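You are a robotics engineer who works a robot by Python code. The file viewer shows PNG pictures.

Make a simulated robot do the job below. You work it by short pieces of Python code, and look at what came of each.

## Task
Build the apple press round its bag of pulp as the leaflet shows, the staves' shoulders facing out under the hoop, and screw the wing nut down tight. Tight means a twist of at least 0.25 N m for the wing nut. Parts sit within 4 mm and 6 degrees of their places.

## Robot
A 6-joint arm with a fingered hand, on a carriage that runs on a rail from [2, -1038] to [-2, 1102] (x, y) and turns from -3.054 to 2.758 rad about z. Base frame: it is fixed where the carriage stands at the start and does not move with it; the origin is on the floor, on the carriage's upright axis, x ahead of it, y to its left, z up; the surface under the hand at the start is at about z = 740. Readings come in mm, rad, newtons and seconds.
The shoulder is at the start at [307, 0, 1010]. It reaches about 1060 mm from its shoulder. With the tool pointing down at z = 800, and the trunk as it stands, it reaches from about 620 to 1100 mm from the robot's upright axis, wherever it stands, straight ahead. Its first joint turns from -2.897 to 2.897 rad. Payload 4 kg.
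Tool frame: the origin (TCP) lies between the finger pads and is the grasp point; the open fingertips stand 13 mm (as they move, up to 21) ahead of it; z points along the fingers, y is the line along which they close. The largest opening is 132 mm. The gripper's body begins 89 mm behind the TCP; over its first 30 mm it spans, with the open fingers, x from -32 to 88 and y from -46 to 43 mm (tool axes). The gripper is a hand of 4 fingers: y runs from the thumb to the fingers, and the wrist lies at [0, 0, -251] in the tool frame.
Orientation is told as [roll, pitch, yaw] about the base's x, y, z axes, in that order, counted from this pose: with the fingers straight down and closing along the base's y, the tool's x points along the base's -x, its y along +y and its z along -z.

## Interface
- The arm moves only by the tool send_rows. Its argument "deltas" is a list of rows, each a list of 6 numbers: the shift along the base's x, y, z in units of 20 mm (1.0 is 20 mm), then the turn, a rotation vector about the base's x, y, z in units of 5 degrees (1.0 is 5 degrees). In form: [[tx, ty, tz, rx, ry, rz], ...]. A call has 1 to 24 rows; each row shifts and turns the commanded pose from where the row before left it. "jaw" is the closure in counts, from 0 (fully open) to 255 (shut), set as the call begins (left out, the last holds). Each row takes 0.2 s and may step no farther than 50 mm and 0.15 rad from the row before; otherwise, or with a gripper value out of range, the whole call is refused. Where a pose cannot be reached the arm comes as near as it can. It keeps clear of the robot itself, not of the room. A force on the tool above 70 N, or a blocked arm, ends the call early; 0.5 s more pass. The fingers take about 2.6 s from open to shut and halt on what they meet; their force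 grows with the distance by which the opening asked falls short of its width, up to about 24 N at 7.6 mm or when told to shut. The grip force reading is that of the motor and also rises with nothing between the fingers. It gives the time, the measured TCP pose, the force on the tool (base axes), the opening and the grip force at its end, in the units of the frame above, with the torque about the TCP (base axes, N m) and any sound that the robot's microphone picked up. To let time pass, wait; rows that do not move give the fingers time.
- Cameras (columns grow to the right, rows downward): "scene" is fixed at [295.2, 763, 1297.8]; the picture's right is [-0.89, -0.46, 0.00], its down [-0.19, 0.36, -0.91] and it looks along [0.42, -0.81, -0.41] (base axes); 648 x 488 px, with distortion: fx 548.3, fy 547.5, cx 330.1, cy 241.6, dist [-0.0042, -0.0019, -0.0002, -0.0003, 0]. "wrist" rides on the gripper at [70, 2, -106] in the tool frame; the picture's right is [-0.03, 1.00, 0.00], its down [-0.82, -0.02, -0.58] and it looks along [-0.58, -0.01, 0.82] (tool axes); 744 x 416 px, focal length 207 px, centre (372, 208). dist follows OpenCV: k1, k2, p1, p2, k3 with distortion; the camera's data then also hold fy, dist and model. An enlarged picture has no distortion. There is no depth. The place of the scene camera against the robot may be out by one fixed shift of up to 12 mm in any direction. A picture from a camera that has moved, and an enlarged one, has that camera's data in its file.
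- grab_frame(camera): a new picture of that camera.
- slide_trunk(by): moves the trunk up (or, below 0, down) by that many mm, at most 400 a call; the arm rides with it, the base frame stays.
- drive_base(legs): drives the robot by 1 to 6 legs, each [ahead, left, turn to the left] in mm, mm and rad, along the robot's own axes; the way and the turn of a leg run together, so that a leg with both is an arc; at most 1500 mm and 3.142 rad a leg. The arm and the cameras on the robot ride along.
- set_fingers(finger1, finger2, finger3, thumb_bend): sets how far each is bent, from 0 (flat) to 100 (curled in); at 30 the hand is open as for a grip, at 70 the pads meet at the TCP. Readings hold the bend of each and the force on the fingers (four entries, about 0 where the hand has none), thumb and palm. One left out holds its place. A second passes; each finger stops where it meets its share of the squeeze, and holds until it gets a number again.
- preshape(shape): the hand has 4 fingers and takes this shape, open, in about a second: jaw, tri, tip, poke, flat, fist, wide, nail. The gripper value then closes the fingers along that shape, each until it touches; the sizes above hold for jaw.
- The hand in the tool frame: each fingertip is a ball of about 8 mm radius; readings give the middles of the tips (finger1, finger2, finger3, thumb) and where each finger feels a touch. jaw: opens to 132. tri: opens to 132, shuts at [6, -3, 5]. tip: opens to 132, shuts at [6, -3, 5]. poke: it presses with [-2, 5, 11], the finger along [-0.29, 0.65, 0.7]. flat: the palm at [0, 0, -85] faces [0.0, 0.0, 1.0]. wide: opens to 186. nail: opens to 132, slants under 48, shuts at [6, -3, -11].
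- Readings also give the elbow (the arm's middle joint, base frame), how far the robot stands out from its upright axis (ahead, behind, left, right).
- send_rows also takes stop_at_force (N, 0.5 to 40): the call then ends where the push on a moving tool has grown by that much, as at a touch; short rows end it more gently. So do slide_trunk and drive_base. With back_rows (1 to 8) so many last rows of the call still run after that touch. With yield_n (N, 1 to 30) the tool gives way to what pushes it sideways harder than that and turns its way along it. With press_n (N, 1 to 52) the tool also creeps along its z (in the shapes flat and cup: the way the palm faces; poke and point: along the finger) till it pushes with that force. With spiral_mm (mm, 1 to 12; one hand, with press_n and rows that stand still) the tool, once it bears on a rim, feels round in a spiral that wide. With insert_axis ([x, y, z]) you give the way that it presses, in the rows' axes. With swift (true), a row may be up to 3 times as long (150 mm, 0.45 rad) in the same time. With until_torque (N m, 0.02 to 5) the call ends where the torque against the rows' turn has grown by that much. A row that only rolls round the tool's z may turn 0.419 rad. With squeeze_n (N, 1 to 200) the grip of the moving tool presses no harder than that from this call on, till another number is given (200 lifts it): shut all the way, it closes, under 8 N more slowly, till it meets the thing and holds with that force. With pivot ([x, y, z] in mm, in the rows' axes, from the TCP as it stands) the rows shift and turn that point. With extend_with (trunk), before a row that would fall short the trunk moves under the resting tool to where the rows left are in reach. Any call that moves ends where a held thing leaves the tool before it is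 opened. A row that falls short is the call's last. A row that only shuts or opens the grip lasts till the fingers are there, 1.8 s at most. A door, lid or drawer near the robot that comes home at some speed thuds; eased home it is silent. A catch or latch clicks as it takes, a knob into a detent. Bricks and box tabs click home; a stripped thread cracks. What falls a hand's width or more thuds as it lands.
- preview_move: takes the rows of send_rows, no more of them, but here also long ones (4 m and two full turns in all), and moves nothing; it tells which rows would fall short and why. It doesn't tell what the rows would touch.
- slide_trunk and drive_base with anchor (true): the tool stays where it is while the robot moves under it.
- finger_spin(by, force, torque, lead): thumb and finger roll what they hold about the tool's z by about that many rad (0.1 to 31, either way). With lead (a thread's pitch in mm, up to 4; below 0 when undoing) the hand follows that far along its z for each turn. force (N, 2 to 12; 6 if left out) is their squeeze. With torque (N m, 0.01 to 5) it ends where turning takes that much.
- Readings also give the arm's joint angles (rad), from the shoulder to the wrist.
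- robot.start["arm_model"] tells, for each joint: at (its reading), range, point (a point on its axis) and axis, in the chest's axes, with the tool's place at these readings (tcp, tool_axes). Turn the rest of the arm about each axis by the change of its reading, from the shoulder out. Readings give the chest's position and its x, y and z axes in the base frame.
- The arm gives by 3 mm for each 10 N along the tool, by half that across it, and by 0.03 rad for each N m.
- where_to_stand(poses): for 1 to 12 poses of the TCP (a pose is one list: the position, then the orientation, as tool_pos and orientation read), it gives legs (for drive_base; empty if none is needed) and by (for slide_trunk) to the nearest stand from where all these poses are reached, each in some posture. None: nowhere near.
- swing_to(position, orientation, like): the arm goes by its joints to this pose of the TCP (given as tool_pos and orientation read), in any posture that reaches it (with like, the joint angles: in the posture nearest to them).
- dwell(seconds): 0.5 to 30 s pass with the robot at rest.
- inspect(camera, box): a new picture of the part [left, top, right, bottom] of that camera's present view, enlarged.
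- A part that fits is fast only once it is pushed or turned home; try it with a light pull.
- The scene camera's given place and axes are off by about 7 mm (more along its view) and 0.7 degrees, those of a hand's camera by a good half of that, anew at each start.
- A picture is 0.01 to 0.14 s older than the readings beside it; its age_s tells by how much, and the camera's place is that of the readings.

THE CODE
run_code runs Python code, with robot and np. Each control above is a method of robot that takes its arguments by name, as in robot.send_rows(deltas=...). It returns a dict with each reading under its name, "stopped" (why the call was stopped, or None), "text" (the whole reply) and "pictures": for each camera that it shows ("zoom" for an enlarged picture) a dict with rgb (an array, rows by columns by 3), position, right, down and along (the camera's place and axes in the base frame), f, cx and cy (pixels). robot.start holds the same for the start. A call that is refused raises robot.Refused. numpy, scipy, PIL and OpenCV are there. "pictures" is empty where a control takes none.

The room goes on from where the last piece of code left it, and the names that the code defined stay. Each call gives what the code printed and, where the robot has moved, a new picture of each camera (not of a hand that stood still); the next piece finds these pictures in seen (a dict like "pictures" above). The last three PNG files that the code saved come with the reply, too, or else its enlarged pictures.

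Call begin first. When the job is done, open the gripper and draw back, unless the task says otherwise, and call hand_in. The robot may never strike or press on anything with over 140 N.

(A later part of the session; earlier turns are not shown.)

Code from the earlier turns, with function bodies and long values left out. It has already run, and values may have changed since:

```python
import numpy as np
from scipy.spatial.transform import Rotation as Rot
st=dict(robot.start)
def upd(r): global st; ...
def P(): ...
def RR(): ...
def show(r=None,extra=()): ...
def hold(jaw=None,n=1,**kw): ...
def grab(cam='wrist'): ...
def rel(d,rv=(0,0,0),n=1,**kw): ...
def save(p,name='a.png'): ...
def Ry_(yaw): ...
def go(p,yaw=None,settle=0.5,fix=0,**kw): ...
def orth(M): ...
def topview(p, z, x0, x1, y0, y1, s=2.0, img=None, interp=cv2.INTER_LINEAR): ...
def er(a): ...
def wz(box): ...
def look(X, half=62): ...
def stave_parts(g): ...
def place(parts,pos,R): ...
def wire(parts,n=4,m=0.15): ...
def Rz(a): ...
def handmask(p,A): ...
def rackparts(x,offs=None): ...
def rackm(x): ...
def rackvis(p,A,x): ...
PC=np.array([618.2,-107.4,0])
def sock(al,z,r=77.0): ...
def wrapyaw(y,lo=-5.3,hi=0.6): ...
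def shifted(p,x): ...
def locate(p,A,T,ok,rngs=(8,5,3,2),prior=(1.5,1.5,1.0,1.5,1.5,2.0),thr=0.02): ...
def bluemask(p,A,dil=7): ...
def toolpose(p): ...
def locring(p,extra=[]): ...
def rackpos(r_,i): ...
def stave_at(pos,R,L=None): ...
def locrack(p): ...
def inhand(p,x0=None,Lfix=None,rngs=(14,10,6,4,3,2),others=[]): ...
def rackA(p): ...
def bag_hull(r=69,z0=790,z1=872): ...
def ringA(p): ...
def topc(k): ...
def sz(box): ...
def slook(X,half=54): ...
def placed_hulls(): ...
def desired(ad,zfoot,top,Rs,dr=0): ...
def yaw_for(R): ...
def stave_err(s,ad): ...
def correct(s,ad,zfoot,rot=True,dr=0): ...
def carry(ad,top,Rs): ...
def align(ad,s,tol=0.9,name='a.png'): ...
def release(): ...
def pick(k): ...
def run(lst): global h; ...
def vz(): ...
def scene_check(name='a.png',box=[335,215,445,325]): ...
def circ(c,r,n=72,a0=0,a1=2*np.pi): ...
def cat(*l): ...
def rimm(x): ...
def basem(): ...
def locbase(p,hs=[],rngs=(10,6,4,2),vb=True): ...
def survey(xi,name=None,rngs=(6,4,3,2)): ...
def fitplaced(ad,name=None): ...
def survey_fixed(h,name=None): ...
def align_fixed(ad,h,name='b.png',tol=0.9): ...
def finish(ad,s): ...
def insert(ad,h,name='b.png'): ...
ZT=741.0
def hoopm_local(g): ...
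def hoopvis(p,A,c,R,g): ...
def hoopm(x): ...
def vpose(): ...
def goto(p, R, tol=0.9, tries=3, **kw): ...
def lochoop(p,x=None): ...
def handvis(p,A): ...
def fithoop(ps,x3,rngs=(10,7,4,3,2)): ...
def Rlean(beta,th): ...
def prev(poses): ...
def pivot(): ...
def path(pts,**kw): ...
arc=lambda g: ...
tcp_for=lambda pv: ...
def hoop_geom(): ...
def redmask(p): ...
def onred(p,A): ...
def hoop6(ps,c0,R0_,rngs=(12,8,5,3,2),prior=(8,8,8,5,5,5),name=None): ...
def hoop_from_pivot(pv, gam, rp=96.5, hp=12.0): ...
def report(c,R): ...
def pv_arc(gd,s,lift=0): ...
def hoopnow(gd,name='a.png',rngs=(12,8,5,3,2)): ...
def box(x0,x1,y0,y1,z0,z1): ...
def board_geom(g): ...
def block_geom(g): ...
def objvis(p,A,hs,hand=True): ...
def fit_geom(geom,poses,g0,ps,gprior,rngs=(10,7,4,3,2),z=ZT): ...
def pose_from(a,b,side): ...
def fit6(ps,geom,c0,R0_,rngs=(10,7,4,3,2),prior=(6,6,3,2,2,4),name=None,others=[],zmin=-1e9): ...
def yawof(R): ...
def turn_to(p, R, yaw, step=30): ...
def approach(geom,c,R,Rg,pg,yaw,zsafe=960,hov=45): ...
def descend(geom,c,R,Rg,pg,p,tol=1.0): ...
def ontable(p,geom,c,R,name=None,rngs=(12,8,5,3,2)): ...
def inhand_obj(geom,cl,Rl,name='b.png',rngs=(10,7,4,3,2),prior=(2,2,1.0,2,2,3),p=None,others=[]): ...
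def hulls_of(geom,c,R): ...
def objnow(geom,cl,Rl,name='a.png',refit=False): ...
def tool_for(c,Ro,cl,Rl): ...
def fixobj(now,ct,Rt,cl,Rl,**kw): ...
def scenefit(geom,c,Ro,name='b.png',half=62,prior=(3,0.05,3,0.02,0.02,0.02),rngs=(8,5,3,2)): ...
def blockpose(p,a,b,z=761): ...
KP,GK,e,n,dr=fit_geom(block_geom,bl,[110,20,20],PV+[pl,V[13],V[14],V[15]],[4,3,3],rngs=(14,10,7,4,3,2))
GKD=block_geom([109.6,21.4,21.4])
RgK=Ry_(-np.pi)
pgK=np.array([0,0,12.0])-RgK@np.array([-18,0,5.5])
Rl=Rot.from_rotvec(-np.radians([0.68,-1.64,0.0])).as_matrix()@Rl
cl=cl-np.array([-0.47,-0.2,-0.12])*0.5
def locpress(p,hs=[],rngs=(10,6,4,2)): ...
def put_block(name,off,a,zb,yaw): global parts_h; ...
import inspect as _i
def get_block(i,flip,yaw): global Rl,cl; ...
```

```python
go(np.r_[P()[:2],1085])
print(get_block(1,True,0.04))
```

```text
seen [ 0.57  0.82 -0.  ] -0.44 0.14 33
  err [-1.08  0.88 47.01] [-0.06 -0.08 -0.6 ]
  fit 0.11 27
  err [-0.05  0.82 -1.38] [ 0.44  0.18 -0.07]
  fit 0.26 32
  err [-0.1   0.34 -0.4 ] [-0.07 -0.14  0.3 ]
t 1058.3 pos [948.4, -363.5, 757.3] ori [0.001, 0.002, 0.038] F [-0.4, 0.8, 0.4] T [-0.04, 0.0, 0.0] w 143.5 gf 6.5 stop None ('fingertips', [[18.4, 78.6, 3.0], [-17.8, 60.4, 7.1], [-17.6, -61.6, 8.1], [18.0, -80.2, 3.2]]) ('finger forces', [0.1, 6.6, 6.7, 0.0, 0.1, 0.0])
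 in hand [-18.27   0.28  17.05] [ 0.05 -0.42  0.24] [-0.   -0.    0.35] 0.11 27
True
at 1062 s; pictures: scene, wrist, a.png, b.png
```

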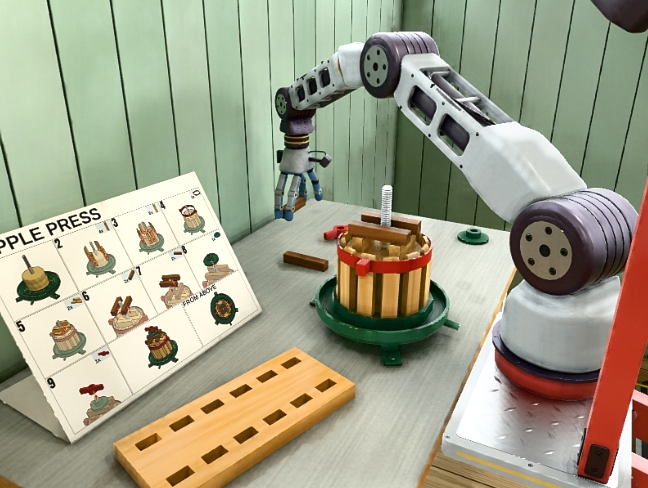

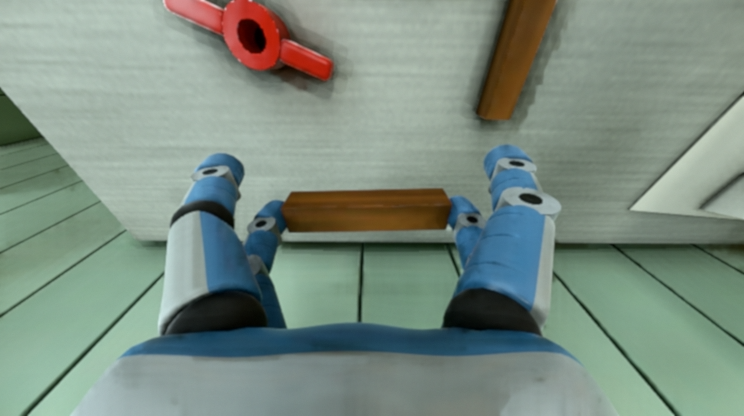

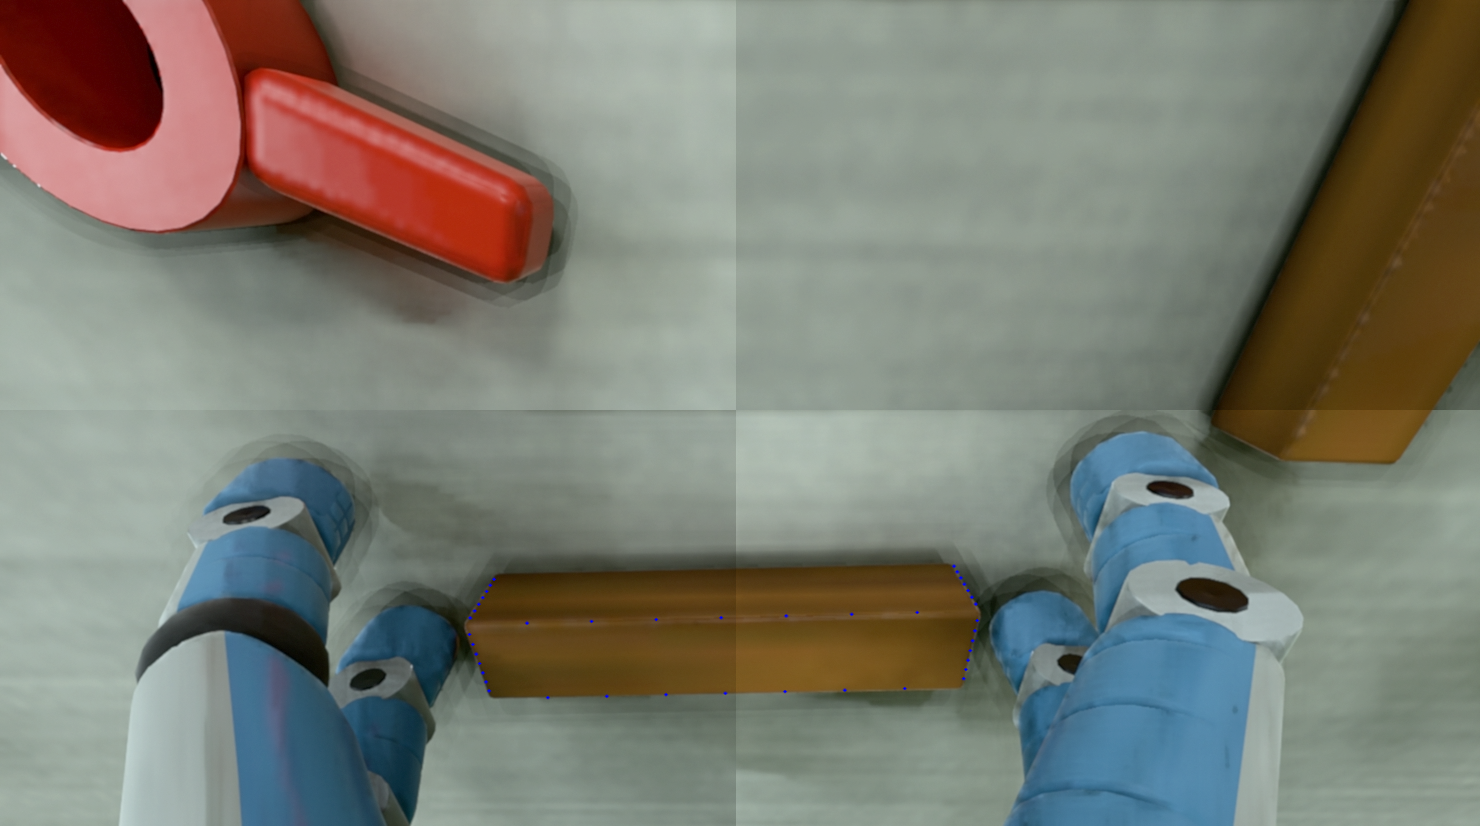

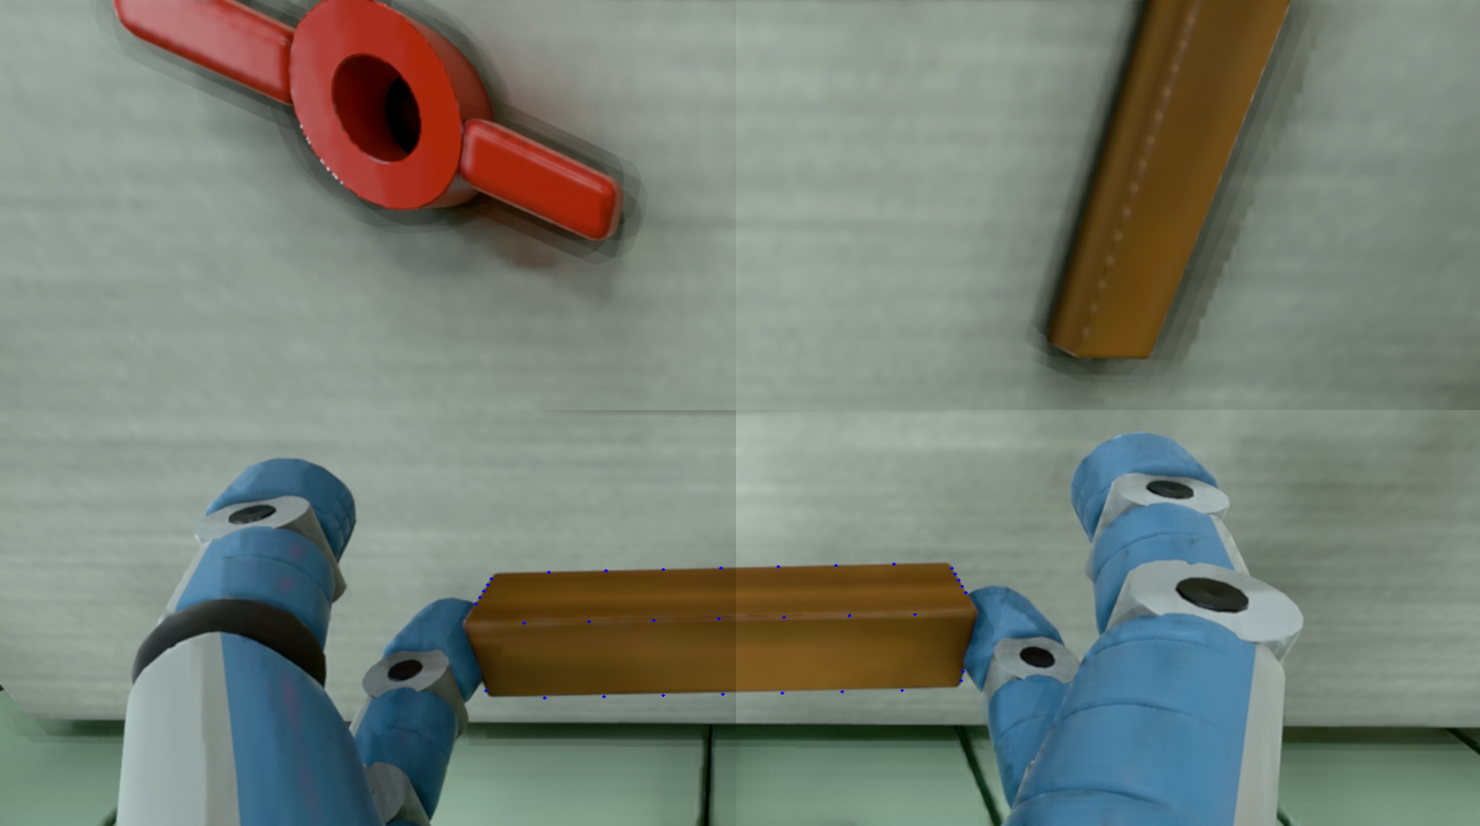

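```python
tpd,Rd=tool_for(PC+[-25,0,945],Rz(np.pi),cl,Rl);print(tpd)
print(prev([(np.r_[P()[:2],1075],RR()),(np.r_[tpd[:2],1075],Rd),(tpd+[-3,0,-5],Rd)]))
```

```text
[ 574.89 -107.45  962.22]
every row is in reach
fingertips at the last pose, as now bent (base frame): [[553.0, -30.0, 955.0], [589.0, -48.0, 950.0], [589.0, -169.0, 949.0], [553.0, -188.0, 954.0]]
None
at 1062 s; pictures: scene, wrist
```

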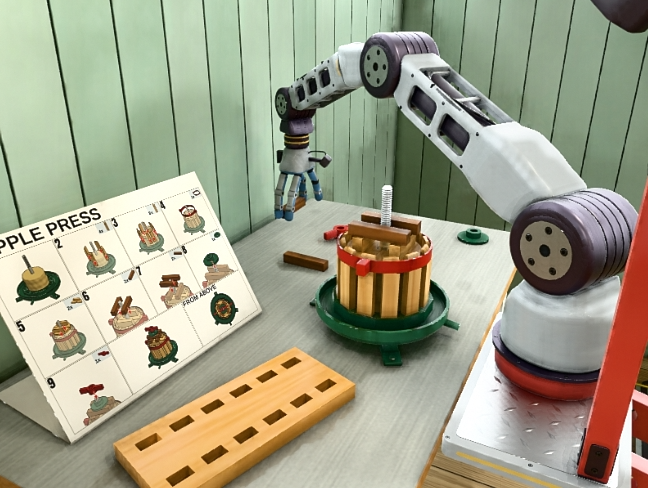

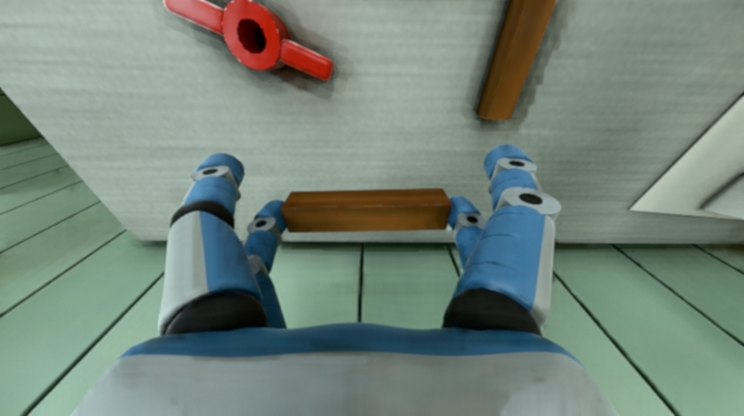

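```python
print(put_block('L2b',(-25,0),np.pi,945,0))
```

```text
obj [-30.21  -1.91 956.63] rpy [ -0.65  -0.14 179.86] loc [-1.23 -2.1   0.41  7.75 -3.82  0.01] 0.44 157
  obj [-23.73   0.26 948.82] rpy [  -0.27    0.12 -179.79] loc [-0.7  -3.67 -0.01  7.13 -2.42  0.07] 0.42 157
  obj [-25.12   0.03 948.38] rpy [  -0.24    0.06 -179.71] loc [-0.37 -2.46  0.25  9.72 -2.59  0.04] 0.43 164
t 1080.6 pos [575.3, -105.3, 962.1] ori [-0.001, 0.0, 0.002] F [-0.5, -0.2, 0.7] T [0.02, 0.01, 0.02] w 143.5 gf 7.5 stop stopped in row 7: the force on the tool changed by as much as was asked; the commanded pose now lies on the row's line, as far along as the tool got
  obj [-25.02   0.26 944.84] rpy [  -0.24    0.09 -179.7 ] loc [-1.95 -2.45  0.15  7.23 -3.94 -0.  ] 0.4 159
  scene says [-25.2    0.26 943.69] 0.28 28
t 1082.3 pos [575.3, -105.3, 961.9] ori [-0.003, 0.0, 0.002] F [0.4, -1.1, 0.6] T [0.0, -0.01, 0.0] w 143.7 gf 0.0 stop None ('fingertips', [[18.4, 78.6, 3.0], [-18.2, 69.0, 6.3], [-17.9, -67.9, 6.4], [18.0, -80.2, 3.2]]) ('finger forces', [0.0, 0.1, 0.1, 0.1, 0.0, 0.1])
True
at 1085 s; pictures: scene, wrist, a.png, b.png
```

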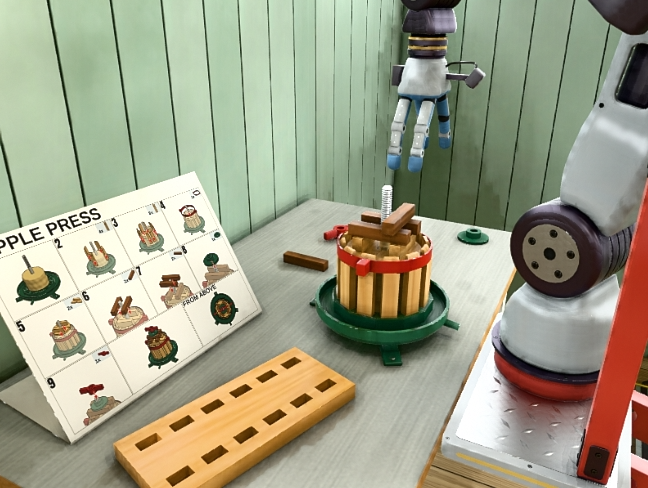

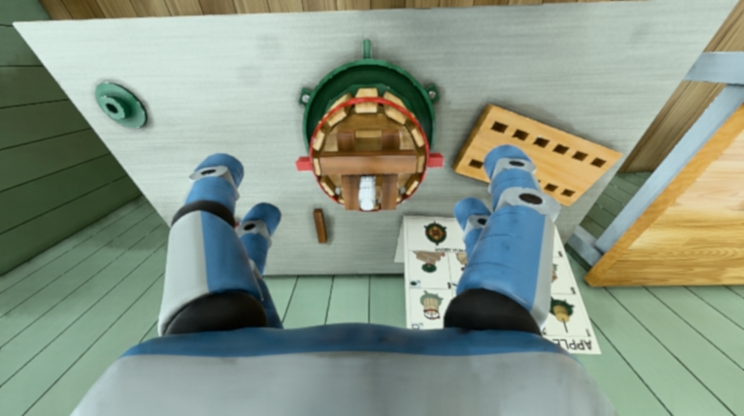

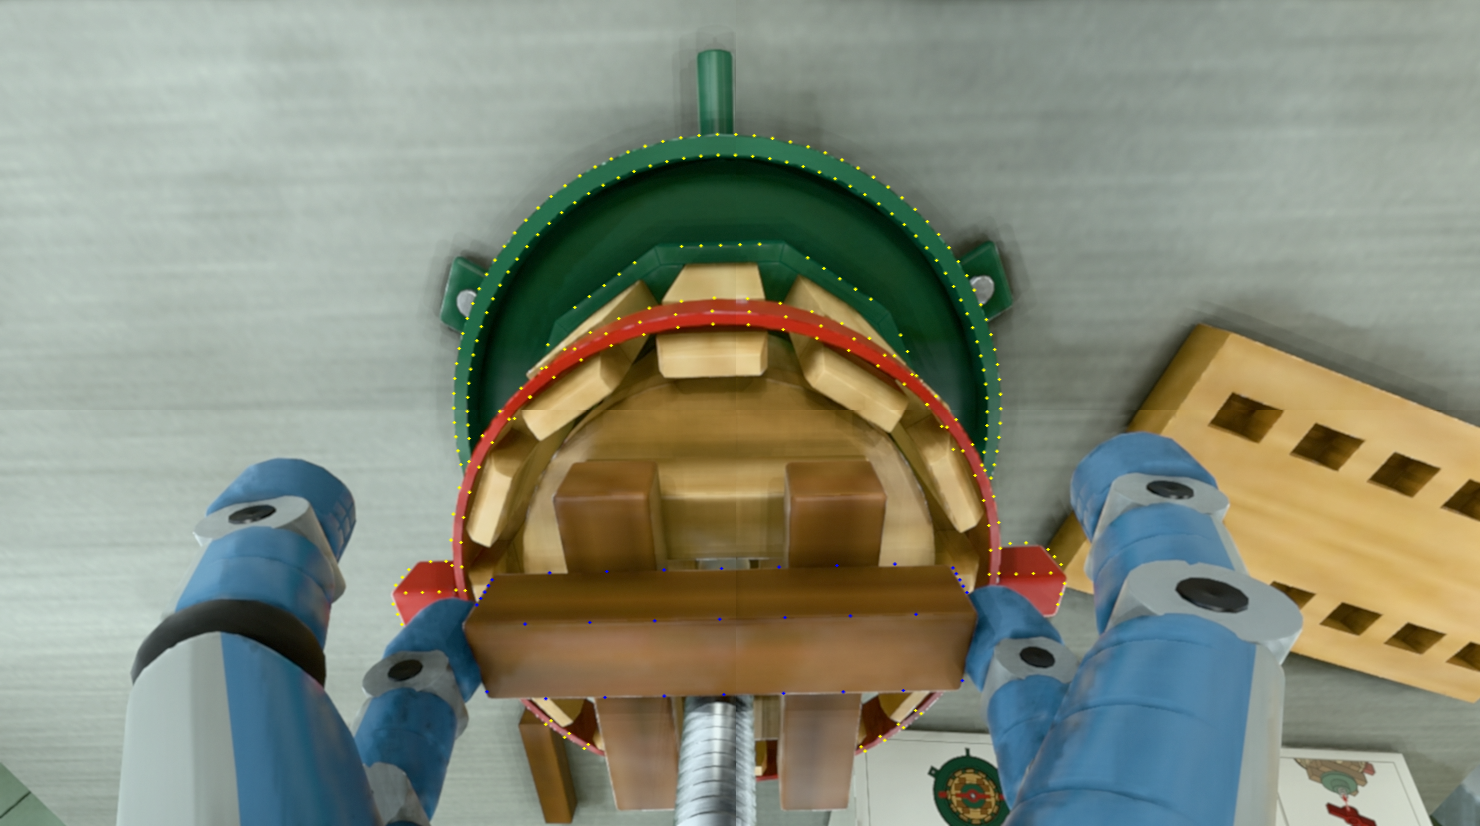

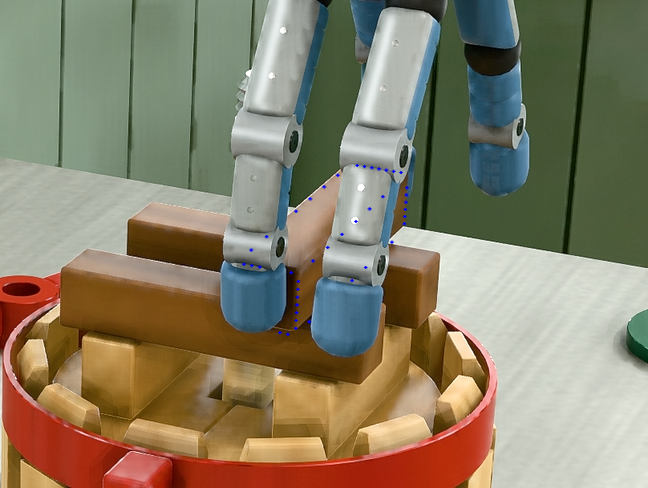

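```python
go(np.r_[P()[:2],1085])
print(get_block(2,True,-1.6))
```

```text
seen [ 0.22 -1.01 -0.  ] 0.15 0.14 34
  err [-1.66 -0.3  43.88] [-0.15  0.09  0.15]
  fit 0.17 31
  err [-1.32  0.02  0.98] [-0.14  0.24 -0.45]
  fit 0.15 39
  err [-0.17  0.1  -0.15] [-0.4   0.15  0.83]
t 1100.5 pos [865.9, -234.1, 758.8] ori [0.001, 0.005, -1.613] F [0.1, -0.2, 0.5] T [0.0, -0.02, 0.0] w 143.5 gf 6.5 stop None ('fingertips', [[18.4, 78.6, 3.0], [-17.5, 60.3, 8.1], [-17.9, -60.1, 8.2], [18.0, -80.2, 3.2]]) ('finger forces', [0.0, 6.8, 6.5, 0.1, 0.0, 0.1])
 in hand [-18.51   0.11  17.23] [ 0.31  0.2  -0.08] [-0.   -0.    0.12] 0.21 30
True
at 1104 s; pictures: scene, wrist, a.png, b.png
```

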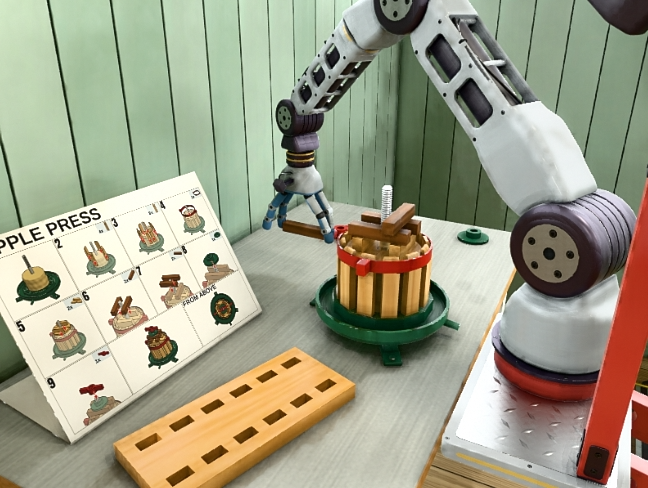

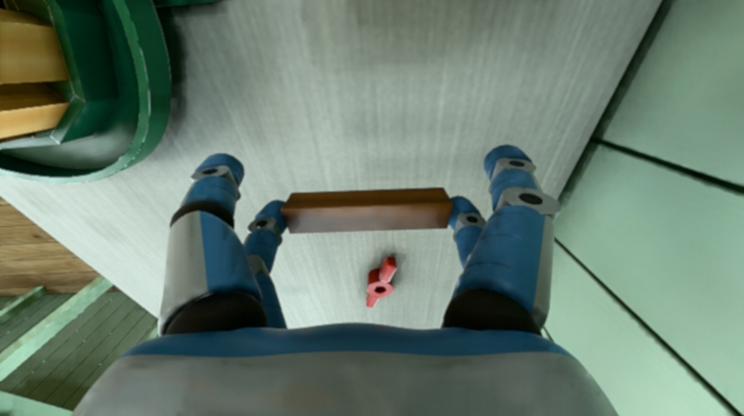

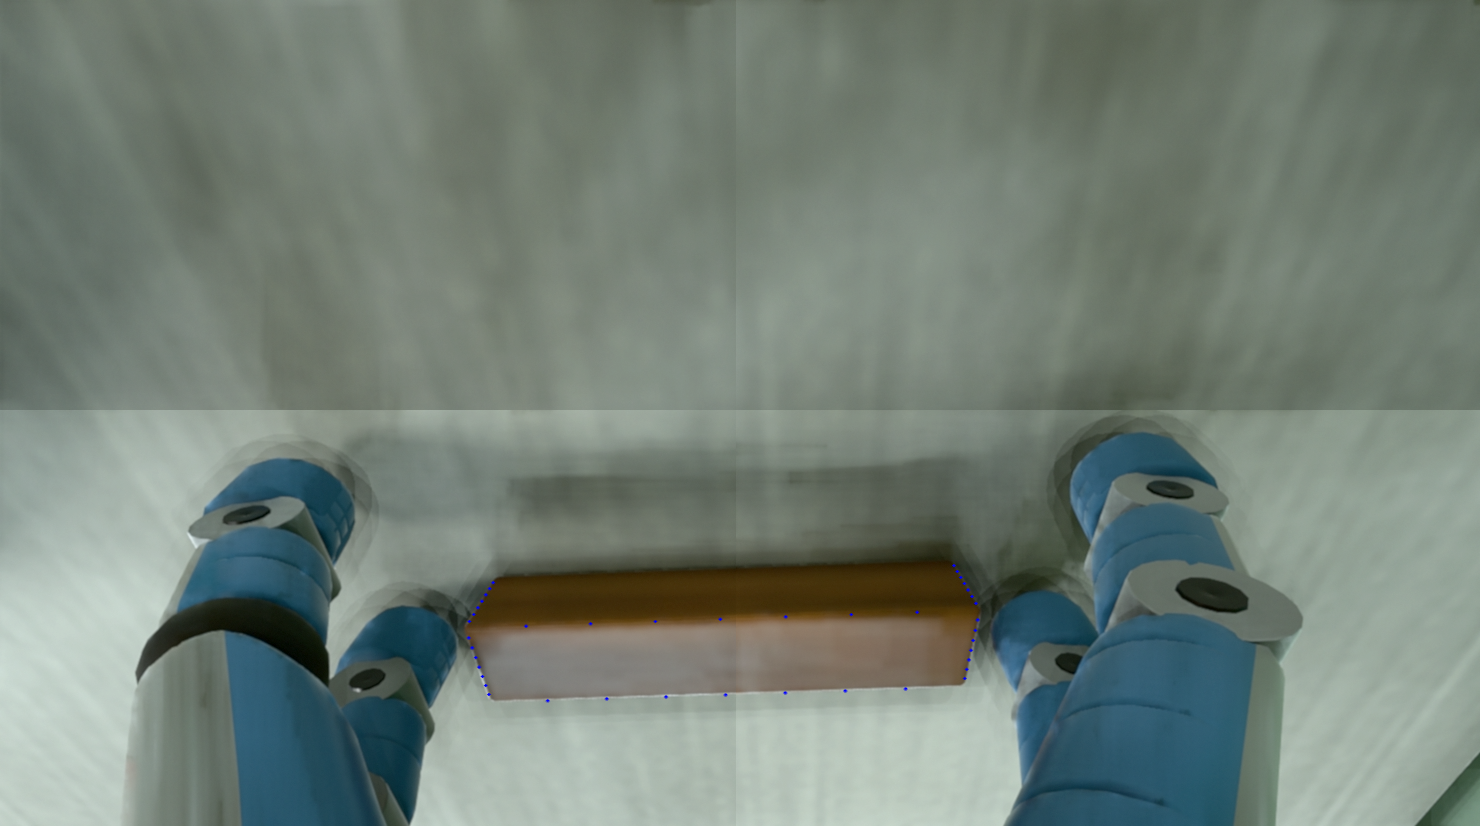

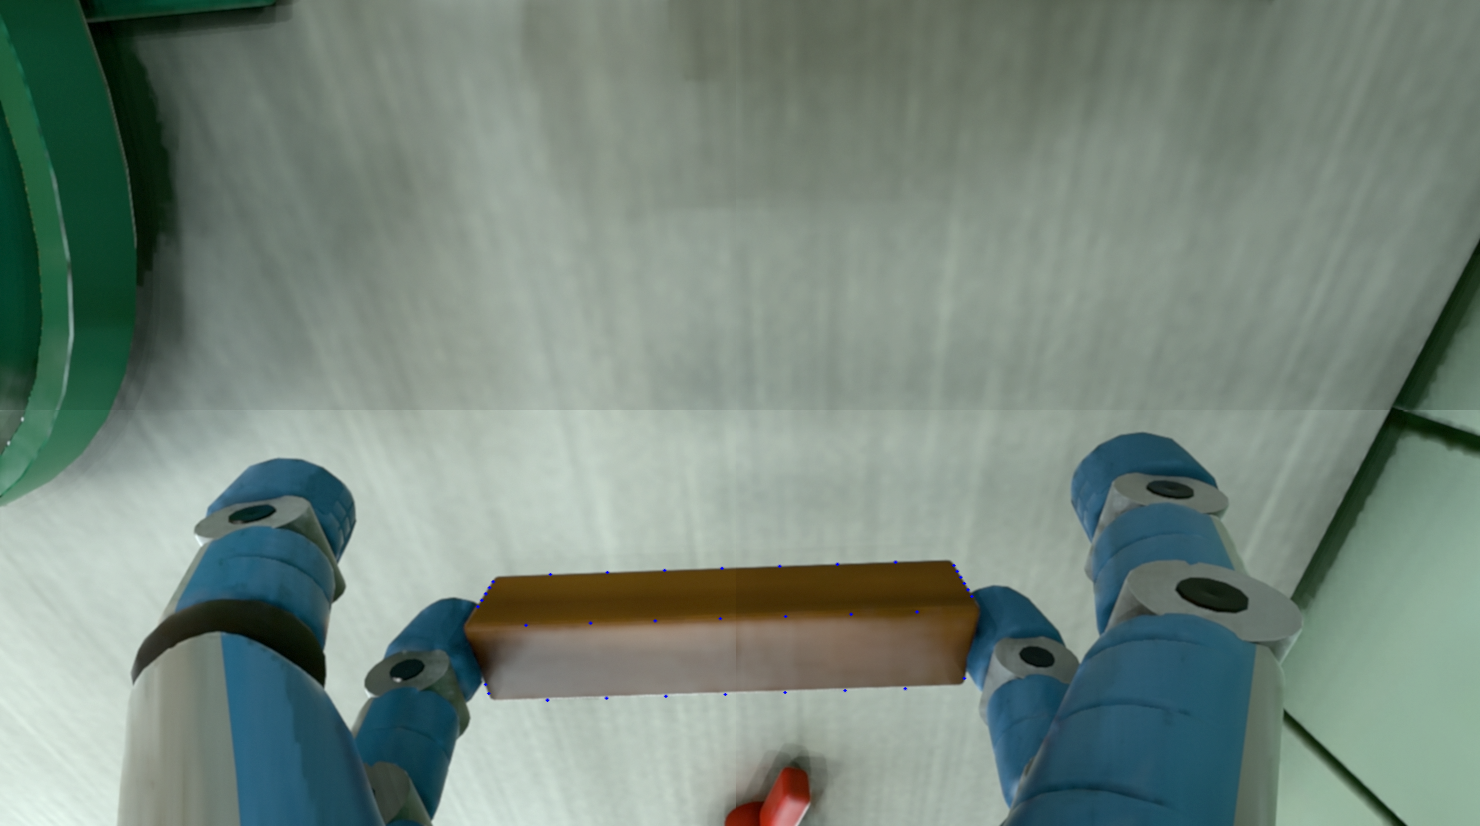

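```python
print(put_block('L2a',(25,0),0,945,-3.142))
```

```text
obj [ 29.29  -0.32 953.98] rpy [0.15 0.58 0.27] loc [ 2.46 -2.79 -1.25  8.07  5.5   0.04] 0.41 146
  obj [ 25.25  -0.94 948.58] rpy [0.43 0.1  0.26] loc [ 2.08 -1.24 -1.52  5.93  3.82  0.03] 0.41 160
  obj [ 24.52   1.01 949.7 ] rpy [-0.08 -0.1  -0.22] loc [ 2.21 -1.42 -0.67  5.38  4.7   0.03] 0.46 158
  obj [ 25.11  -0.39 948.54] rpy [-0.04 -0.13 -0.22] loc [ 1.14 -3.51 -1.69  8.51  5.23  0.01] 0.44 150
t 1122.5 pos [658.7, -106.5, 963.0] ori [0.01, 0.014, 3.125] F [0.4, -0.4, -1.1] T [0.0, 0.01, 0.02] w 143.5 gf 6.5 stop stopped in row 8: the force on the tool changed by as much as was asked; the commanded pose now lies on the row's line, as far along as the tool got
  obj [ 24.22  -1.23 944.07] rpy [-0.02 -0.1  -0.18] loc [ 2.   -2.64 -0.7   7.68  4.91  0.05] 0.47 154
  scene says [ 25.57  -1.23 944.71] 0.21 25
t 1124.1 pos [660.3, -107.6, 962.3] ori [0.01, 0.014, 3.125] F [0.1, -0.5, 0.4] T [0.03, 0.0, -0.01] w 143.7 gf 0.0 stop None ('fingertips', [[18.4, 78.6, 3.0], [-18.4, 68.2, 5.5], [-17.9, -68.1, 6.0], [18.0, -80.2, 3.2]]) ('finger forces', [0.0, 0.0, 0.1, 0.0, 0.0, 0.1])
True
at 1127 s; pictures: scene, wrist, a.png, b.png
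```

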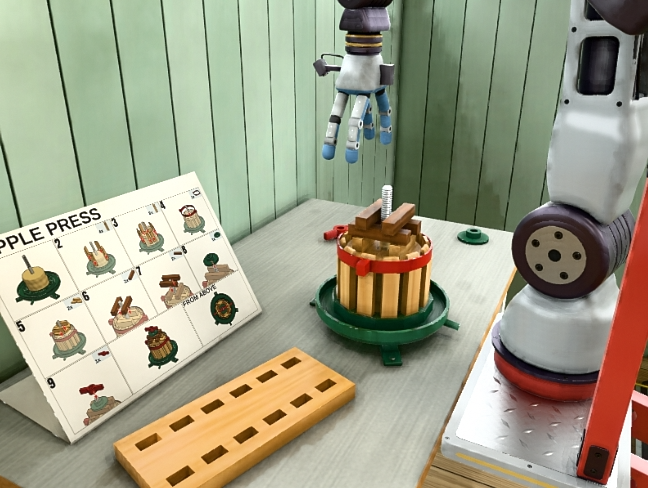

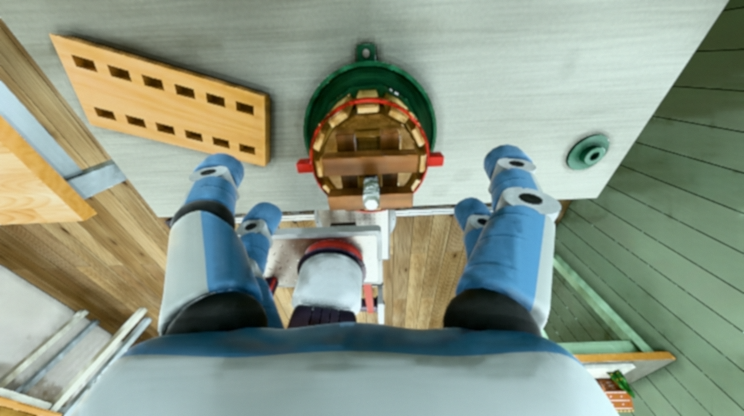

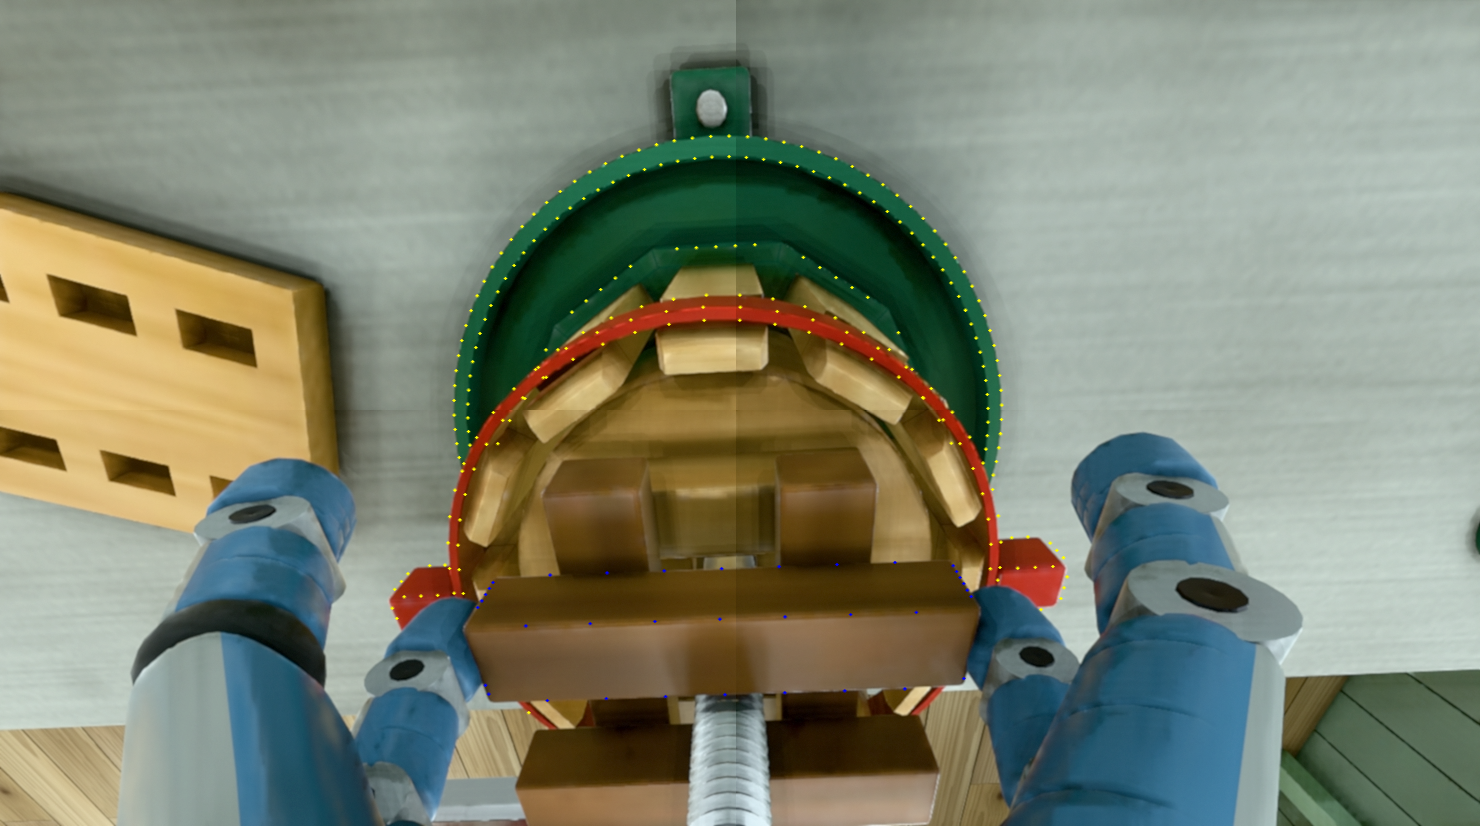

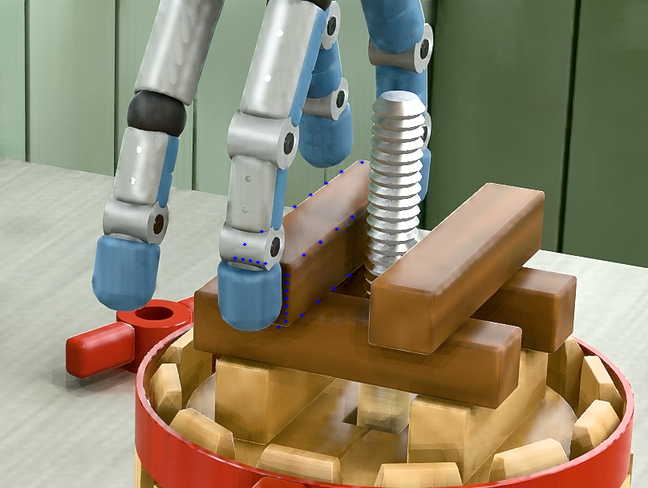

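```python
go(np.r_[P()[:2],1100])
go([680,-20,1100],0,step=30)
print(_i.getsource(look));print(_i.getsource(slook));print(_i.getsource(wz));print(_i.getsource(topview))
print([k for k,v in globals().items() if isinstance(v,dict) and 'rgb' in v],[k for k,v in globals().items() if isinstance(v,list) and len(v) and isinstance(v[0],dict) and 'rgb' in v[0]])
p=slook(PC+[0,0,985],35);save(p,'b.png')
```

```text
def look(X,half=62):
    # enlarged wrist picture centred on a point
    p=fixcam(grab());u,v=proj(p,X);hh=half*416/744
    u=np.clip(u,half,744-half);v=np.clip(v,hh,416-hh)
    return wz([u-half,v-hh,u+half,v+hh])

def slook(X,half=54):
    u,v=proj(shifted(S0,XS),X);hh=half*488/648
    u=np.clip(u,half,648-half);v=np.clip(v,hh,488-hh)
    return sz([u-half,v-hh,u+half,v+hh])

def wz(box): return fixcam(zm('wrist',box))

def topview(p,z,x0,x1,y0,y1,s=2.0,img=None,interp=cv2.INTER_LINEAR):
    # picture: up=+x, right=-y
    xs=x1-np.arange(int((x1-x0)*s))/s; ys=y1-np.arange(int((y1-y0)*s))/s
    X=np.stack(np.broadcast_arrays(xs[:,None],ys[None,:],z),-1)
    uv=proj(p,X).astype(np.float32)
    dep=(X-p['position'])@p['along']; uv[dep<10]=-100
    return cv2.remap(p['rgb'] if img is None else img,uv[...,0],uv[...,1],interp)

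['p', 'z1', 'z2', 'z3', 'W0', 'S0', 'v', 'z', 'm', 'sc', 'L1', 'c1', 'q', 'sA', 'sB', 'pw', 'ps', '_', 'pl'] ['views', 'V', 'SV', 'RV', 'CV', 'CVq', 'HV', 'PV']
at 1134 s; pictures: scene, wrist, b.png
```

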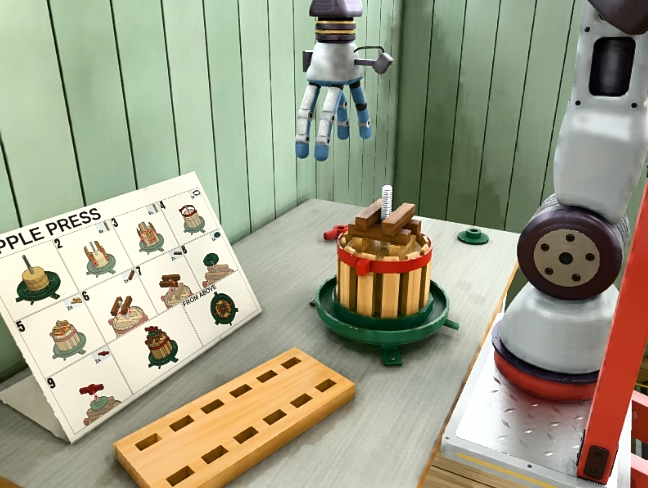

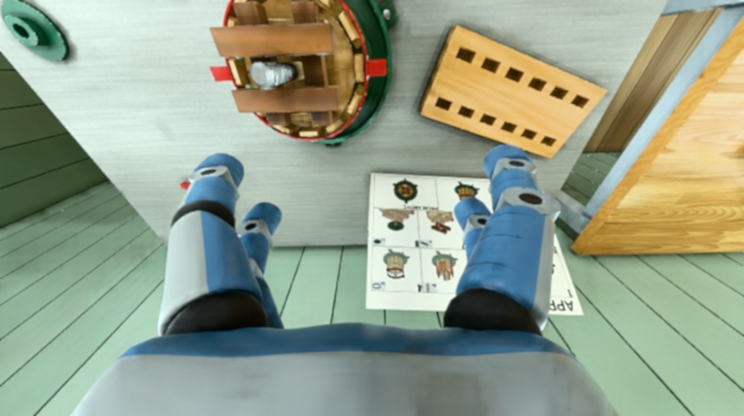

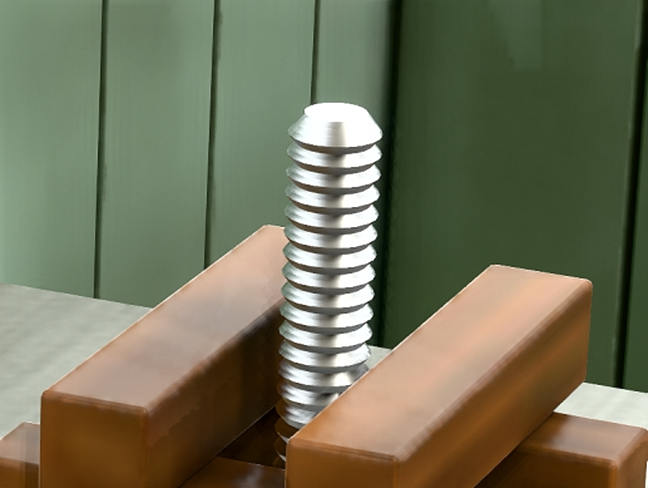

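```python
go([740,70,1060],0,step=30)
p=grab()
import PIL.Image as PI
a=sz([120,230,250,328]);save(a,'a.png')
b=sz([60,310,200,415]);save(b,'b.png')
save(p,'c.png')
```

```text
at 1135 s; pictures: scene, wrist, a.png, b.png, c.png
```

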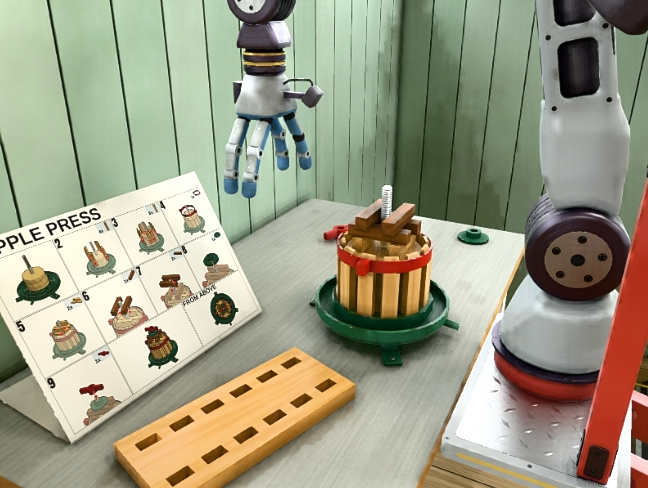

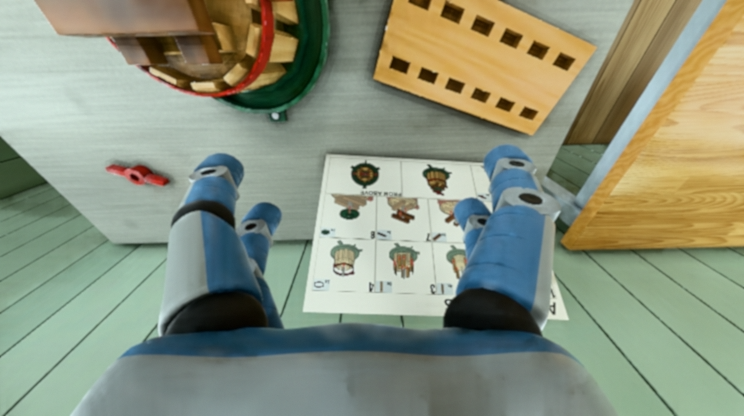

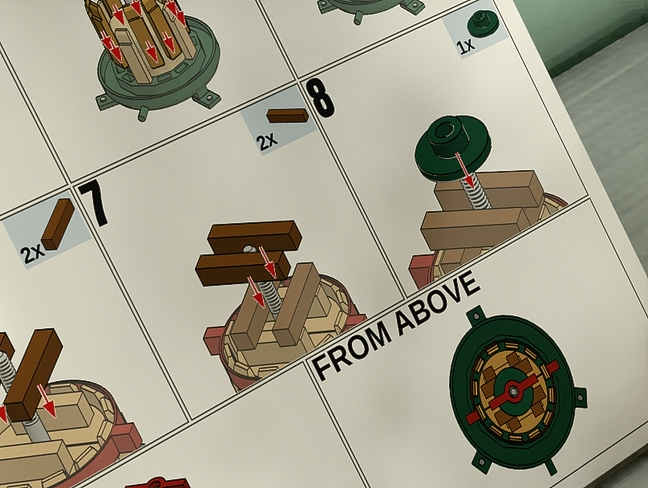

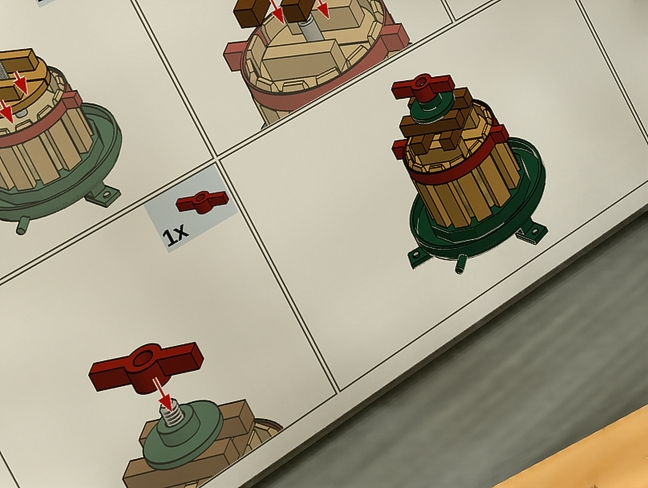

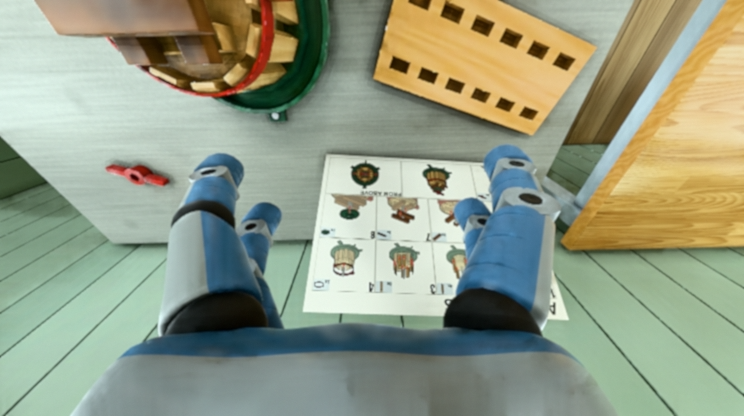

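```python
upd(robot.set_fingers(finger1=26,thumb_bend=24,finger2=26,finger3=26))
go([740,70,1100],settle=0)
go([640,-450,1100],-1.2,settle=0)
PLc=np.array([555,-587,ZT])
LV=[]
for yaw in [-1.2,-2.8,-4.4]:
    go(np.r_[PLc[:2]+er(yaw)[:2]*20,830],yaw,step=30)
    LV.append(look(PLc+[0,0,10],110))
save(np.vstack([p['rgb'] for p in LV]),'a.png')
```

```text
at 1150 s; pictures: scene, wrist, a.png
```

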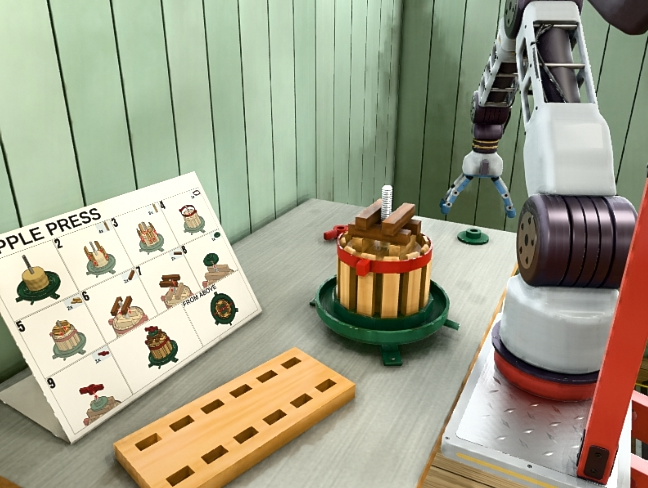

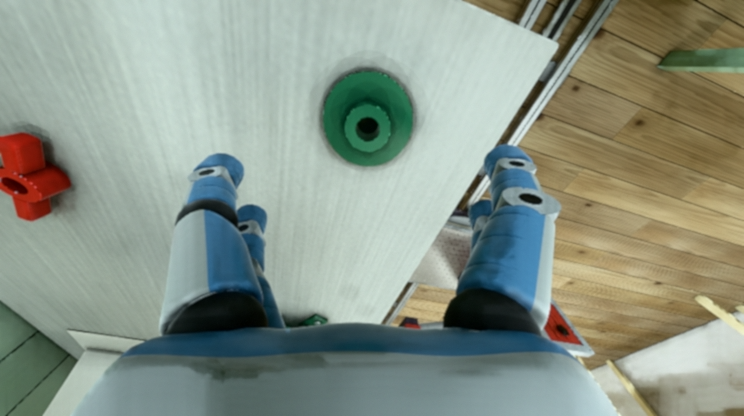

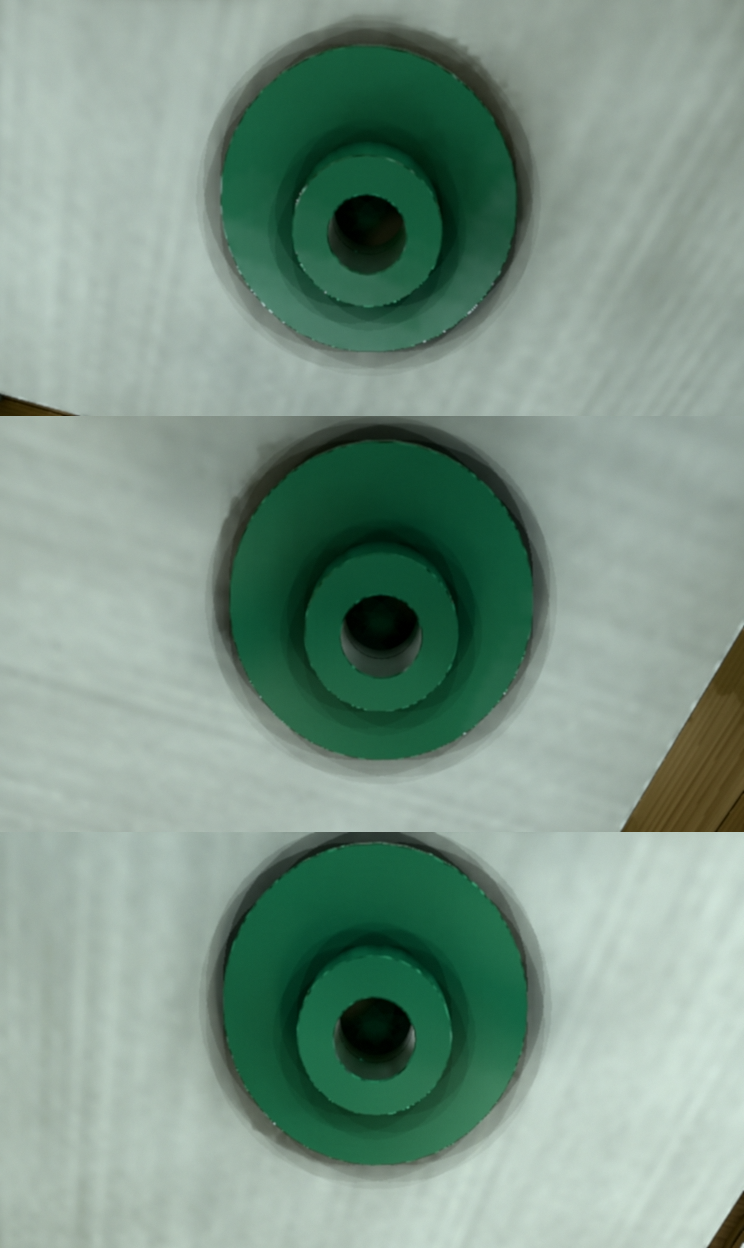

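```python
for yaw,off in [(-4.4,-70),(-2.8,-60)]:
    go(np.r_[PLc[:2]+er(yaw)[:2]*off*-1*-1,800],yaw,step=30) if False else None
# oblique views: camera farther back
for yaw in [-4.4,-2.8]:
    xt=Ry_(yaw)[:,0]
    go(np.r_[PLc[:2]+xt[:2]*50,830],yaw,step=30)
    go(np.r_[PLc[:2]+xt[:2]*50,800],yaw,step=30)
    LV.append(look(PLc+[0,0,10],100))
    go(np.r_[P()[:2],830],settle=0)
def cylh(r,z0,z1,n=24):
    a=np.linspace(0,2*np.pi,n,endpoint=False);return np.r_[np.c_[r*np.cos(a),r*np.sin(a),np.full(n,z0)],np.c_[r*np.cos(a),r*np.sin(a),np.full(n,z1)]]
def gplate(g):
    rf,hf,rh,hh,rb=g
    return cat(circ([0,0,hf],rf,60),circ([0,0,hh],rh,36),circ([0,0,hh],rb,24),circ([0,0,1.2],rf,40)),[cylh(rf-0.3,0,hf-0.1),cylh(rh-0.3,0,hh-0.1)]
ps_,gP,e,n,dr=fit_geom(gplate,[[555,-587,0]],[39,8,18,24,9.8],LV,[2,3,2,4,1],rngs=(25,15,8,4,3,2))
print(ps_,gP,e,n)
sp_=slook(PLc+[0,0,10],40)
save(np.vstack([np.hstack([dr(LV[0]),dr(LV[1])]),np.hstack([dr(LV[3]),dr(LV[4])])]),'a.png');save(dr(sp_),'b.png')
```

```text
[[ 554.99 -590.59    0.02]] [44.4   4.4  19.86 23.63 10.22] 0.46684876810671483 143
at 1158 s; pictures: scene, wrist, a.png, b.png
```

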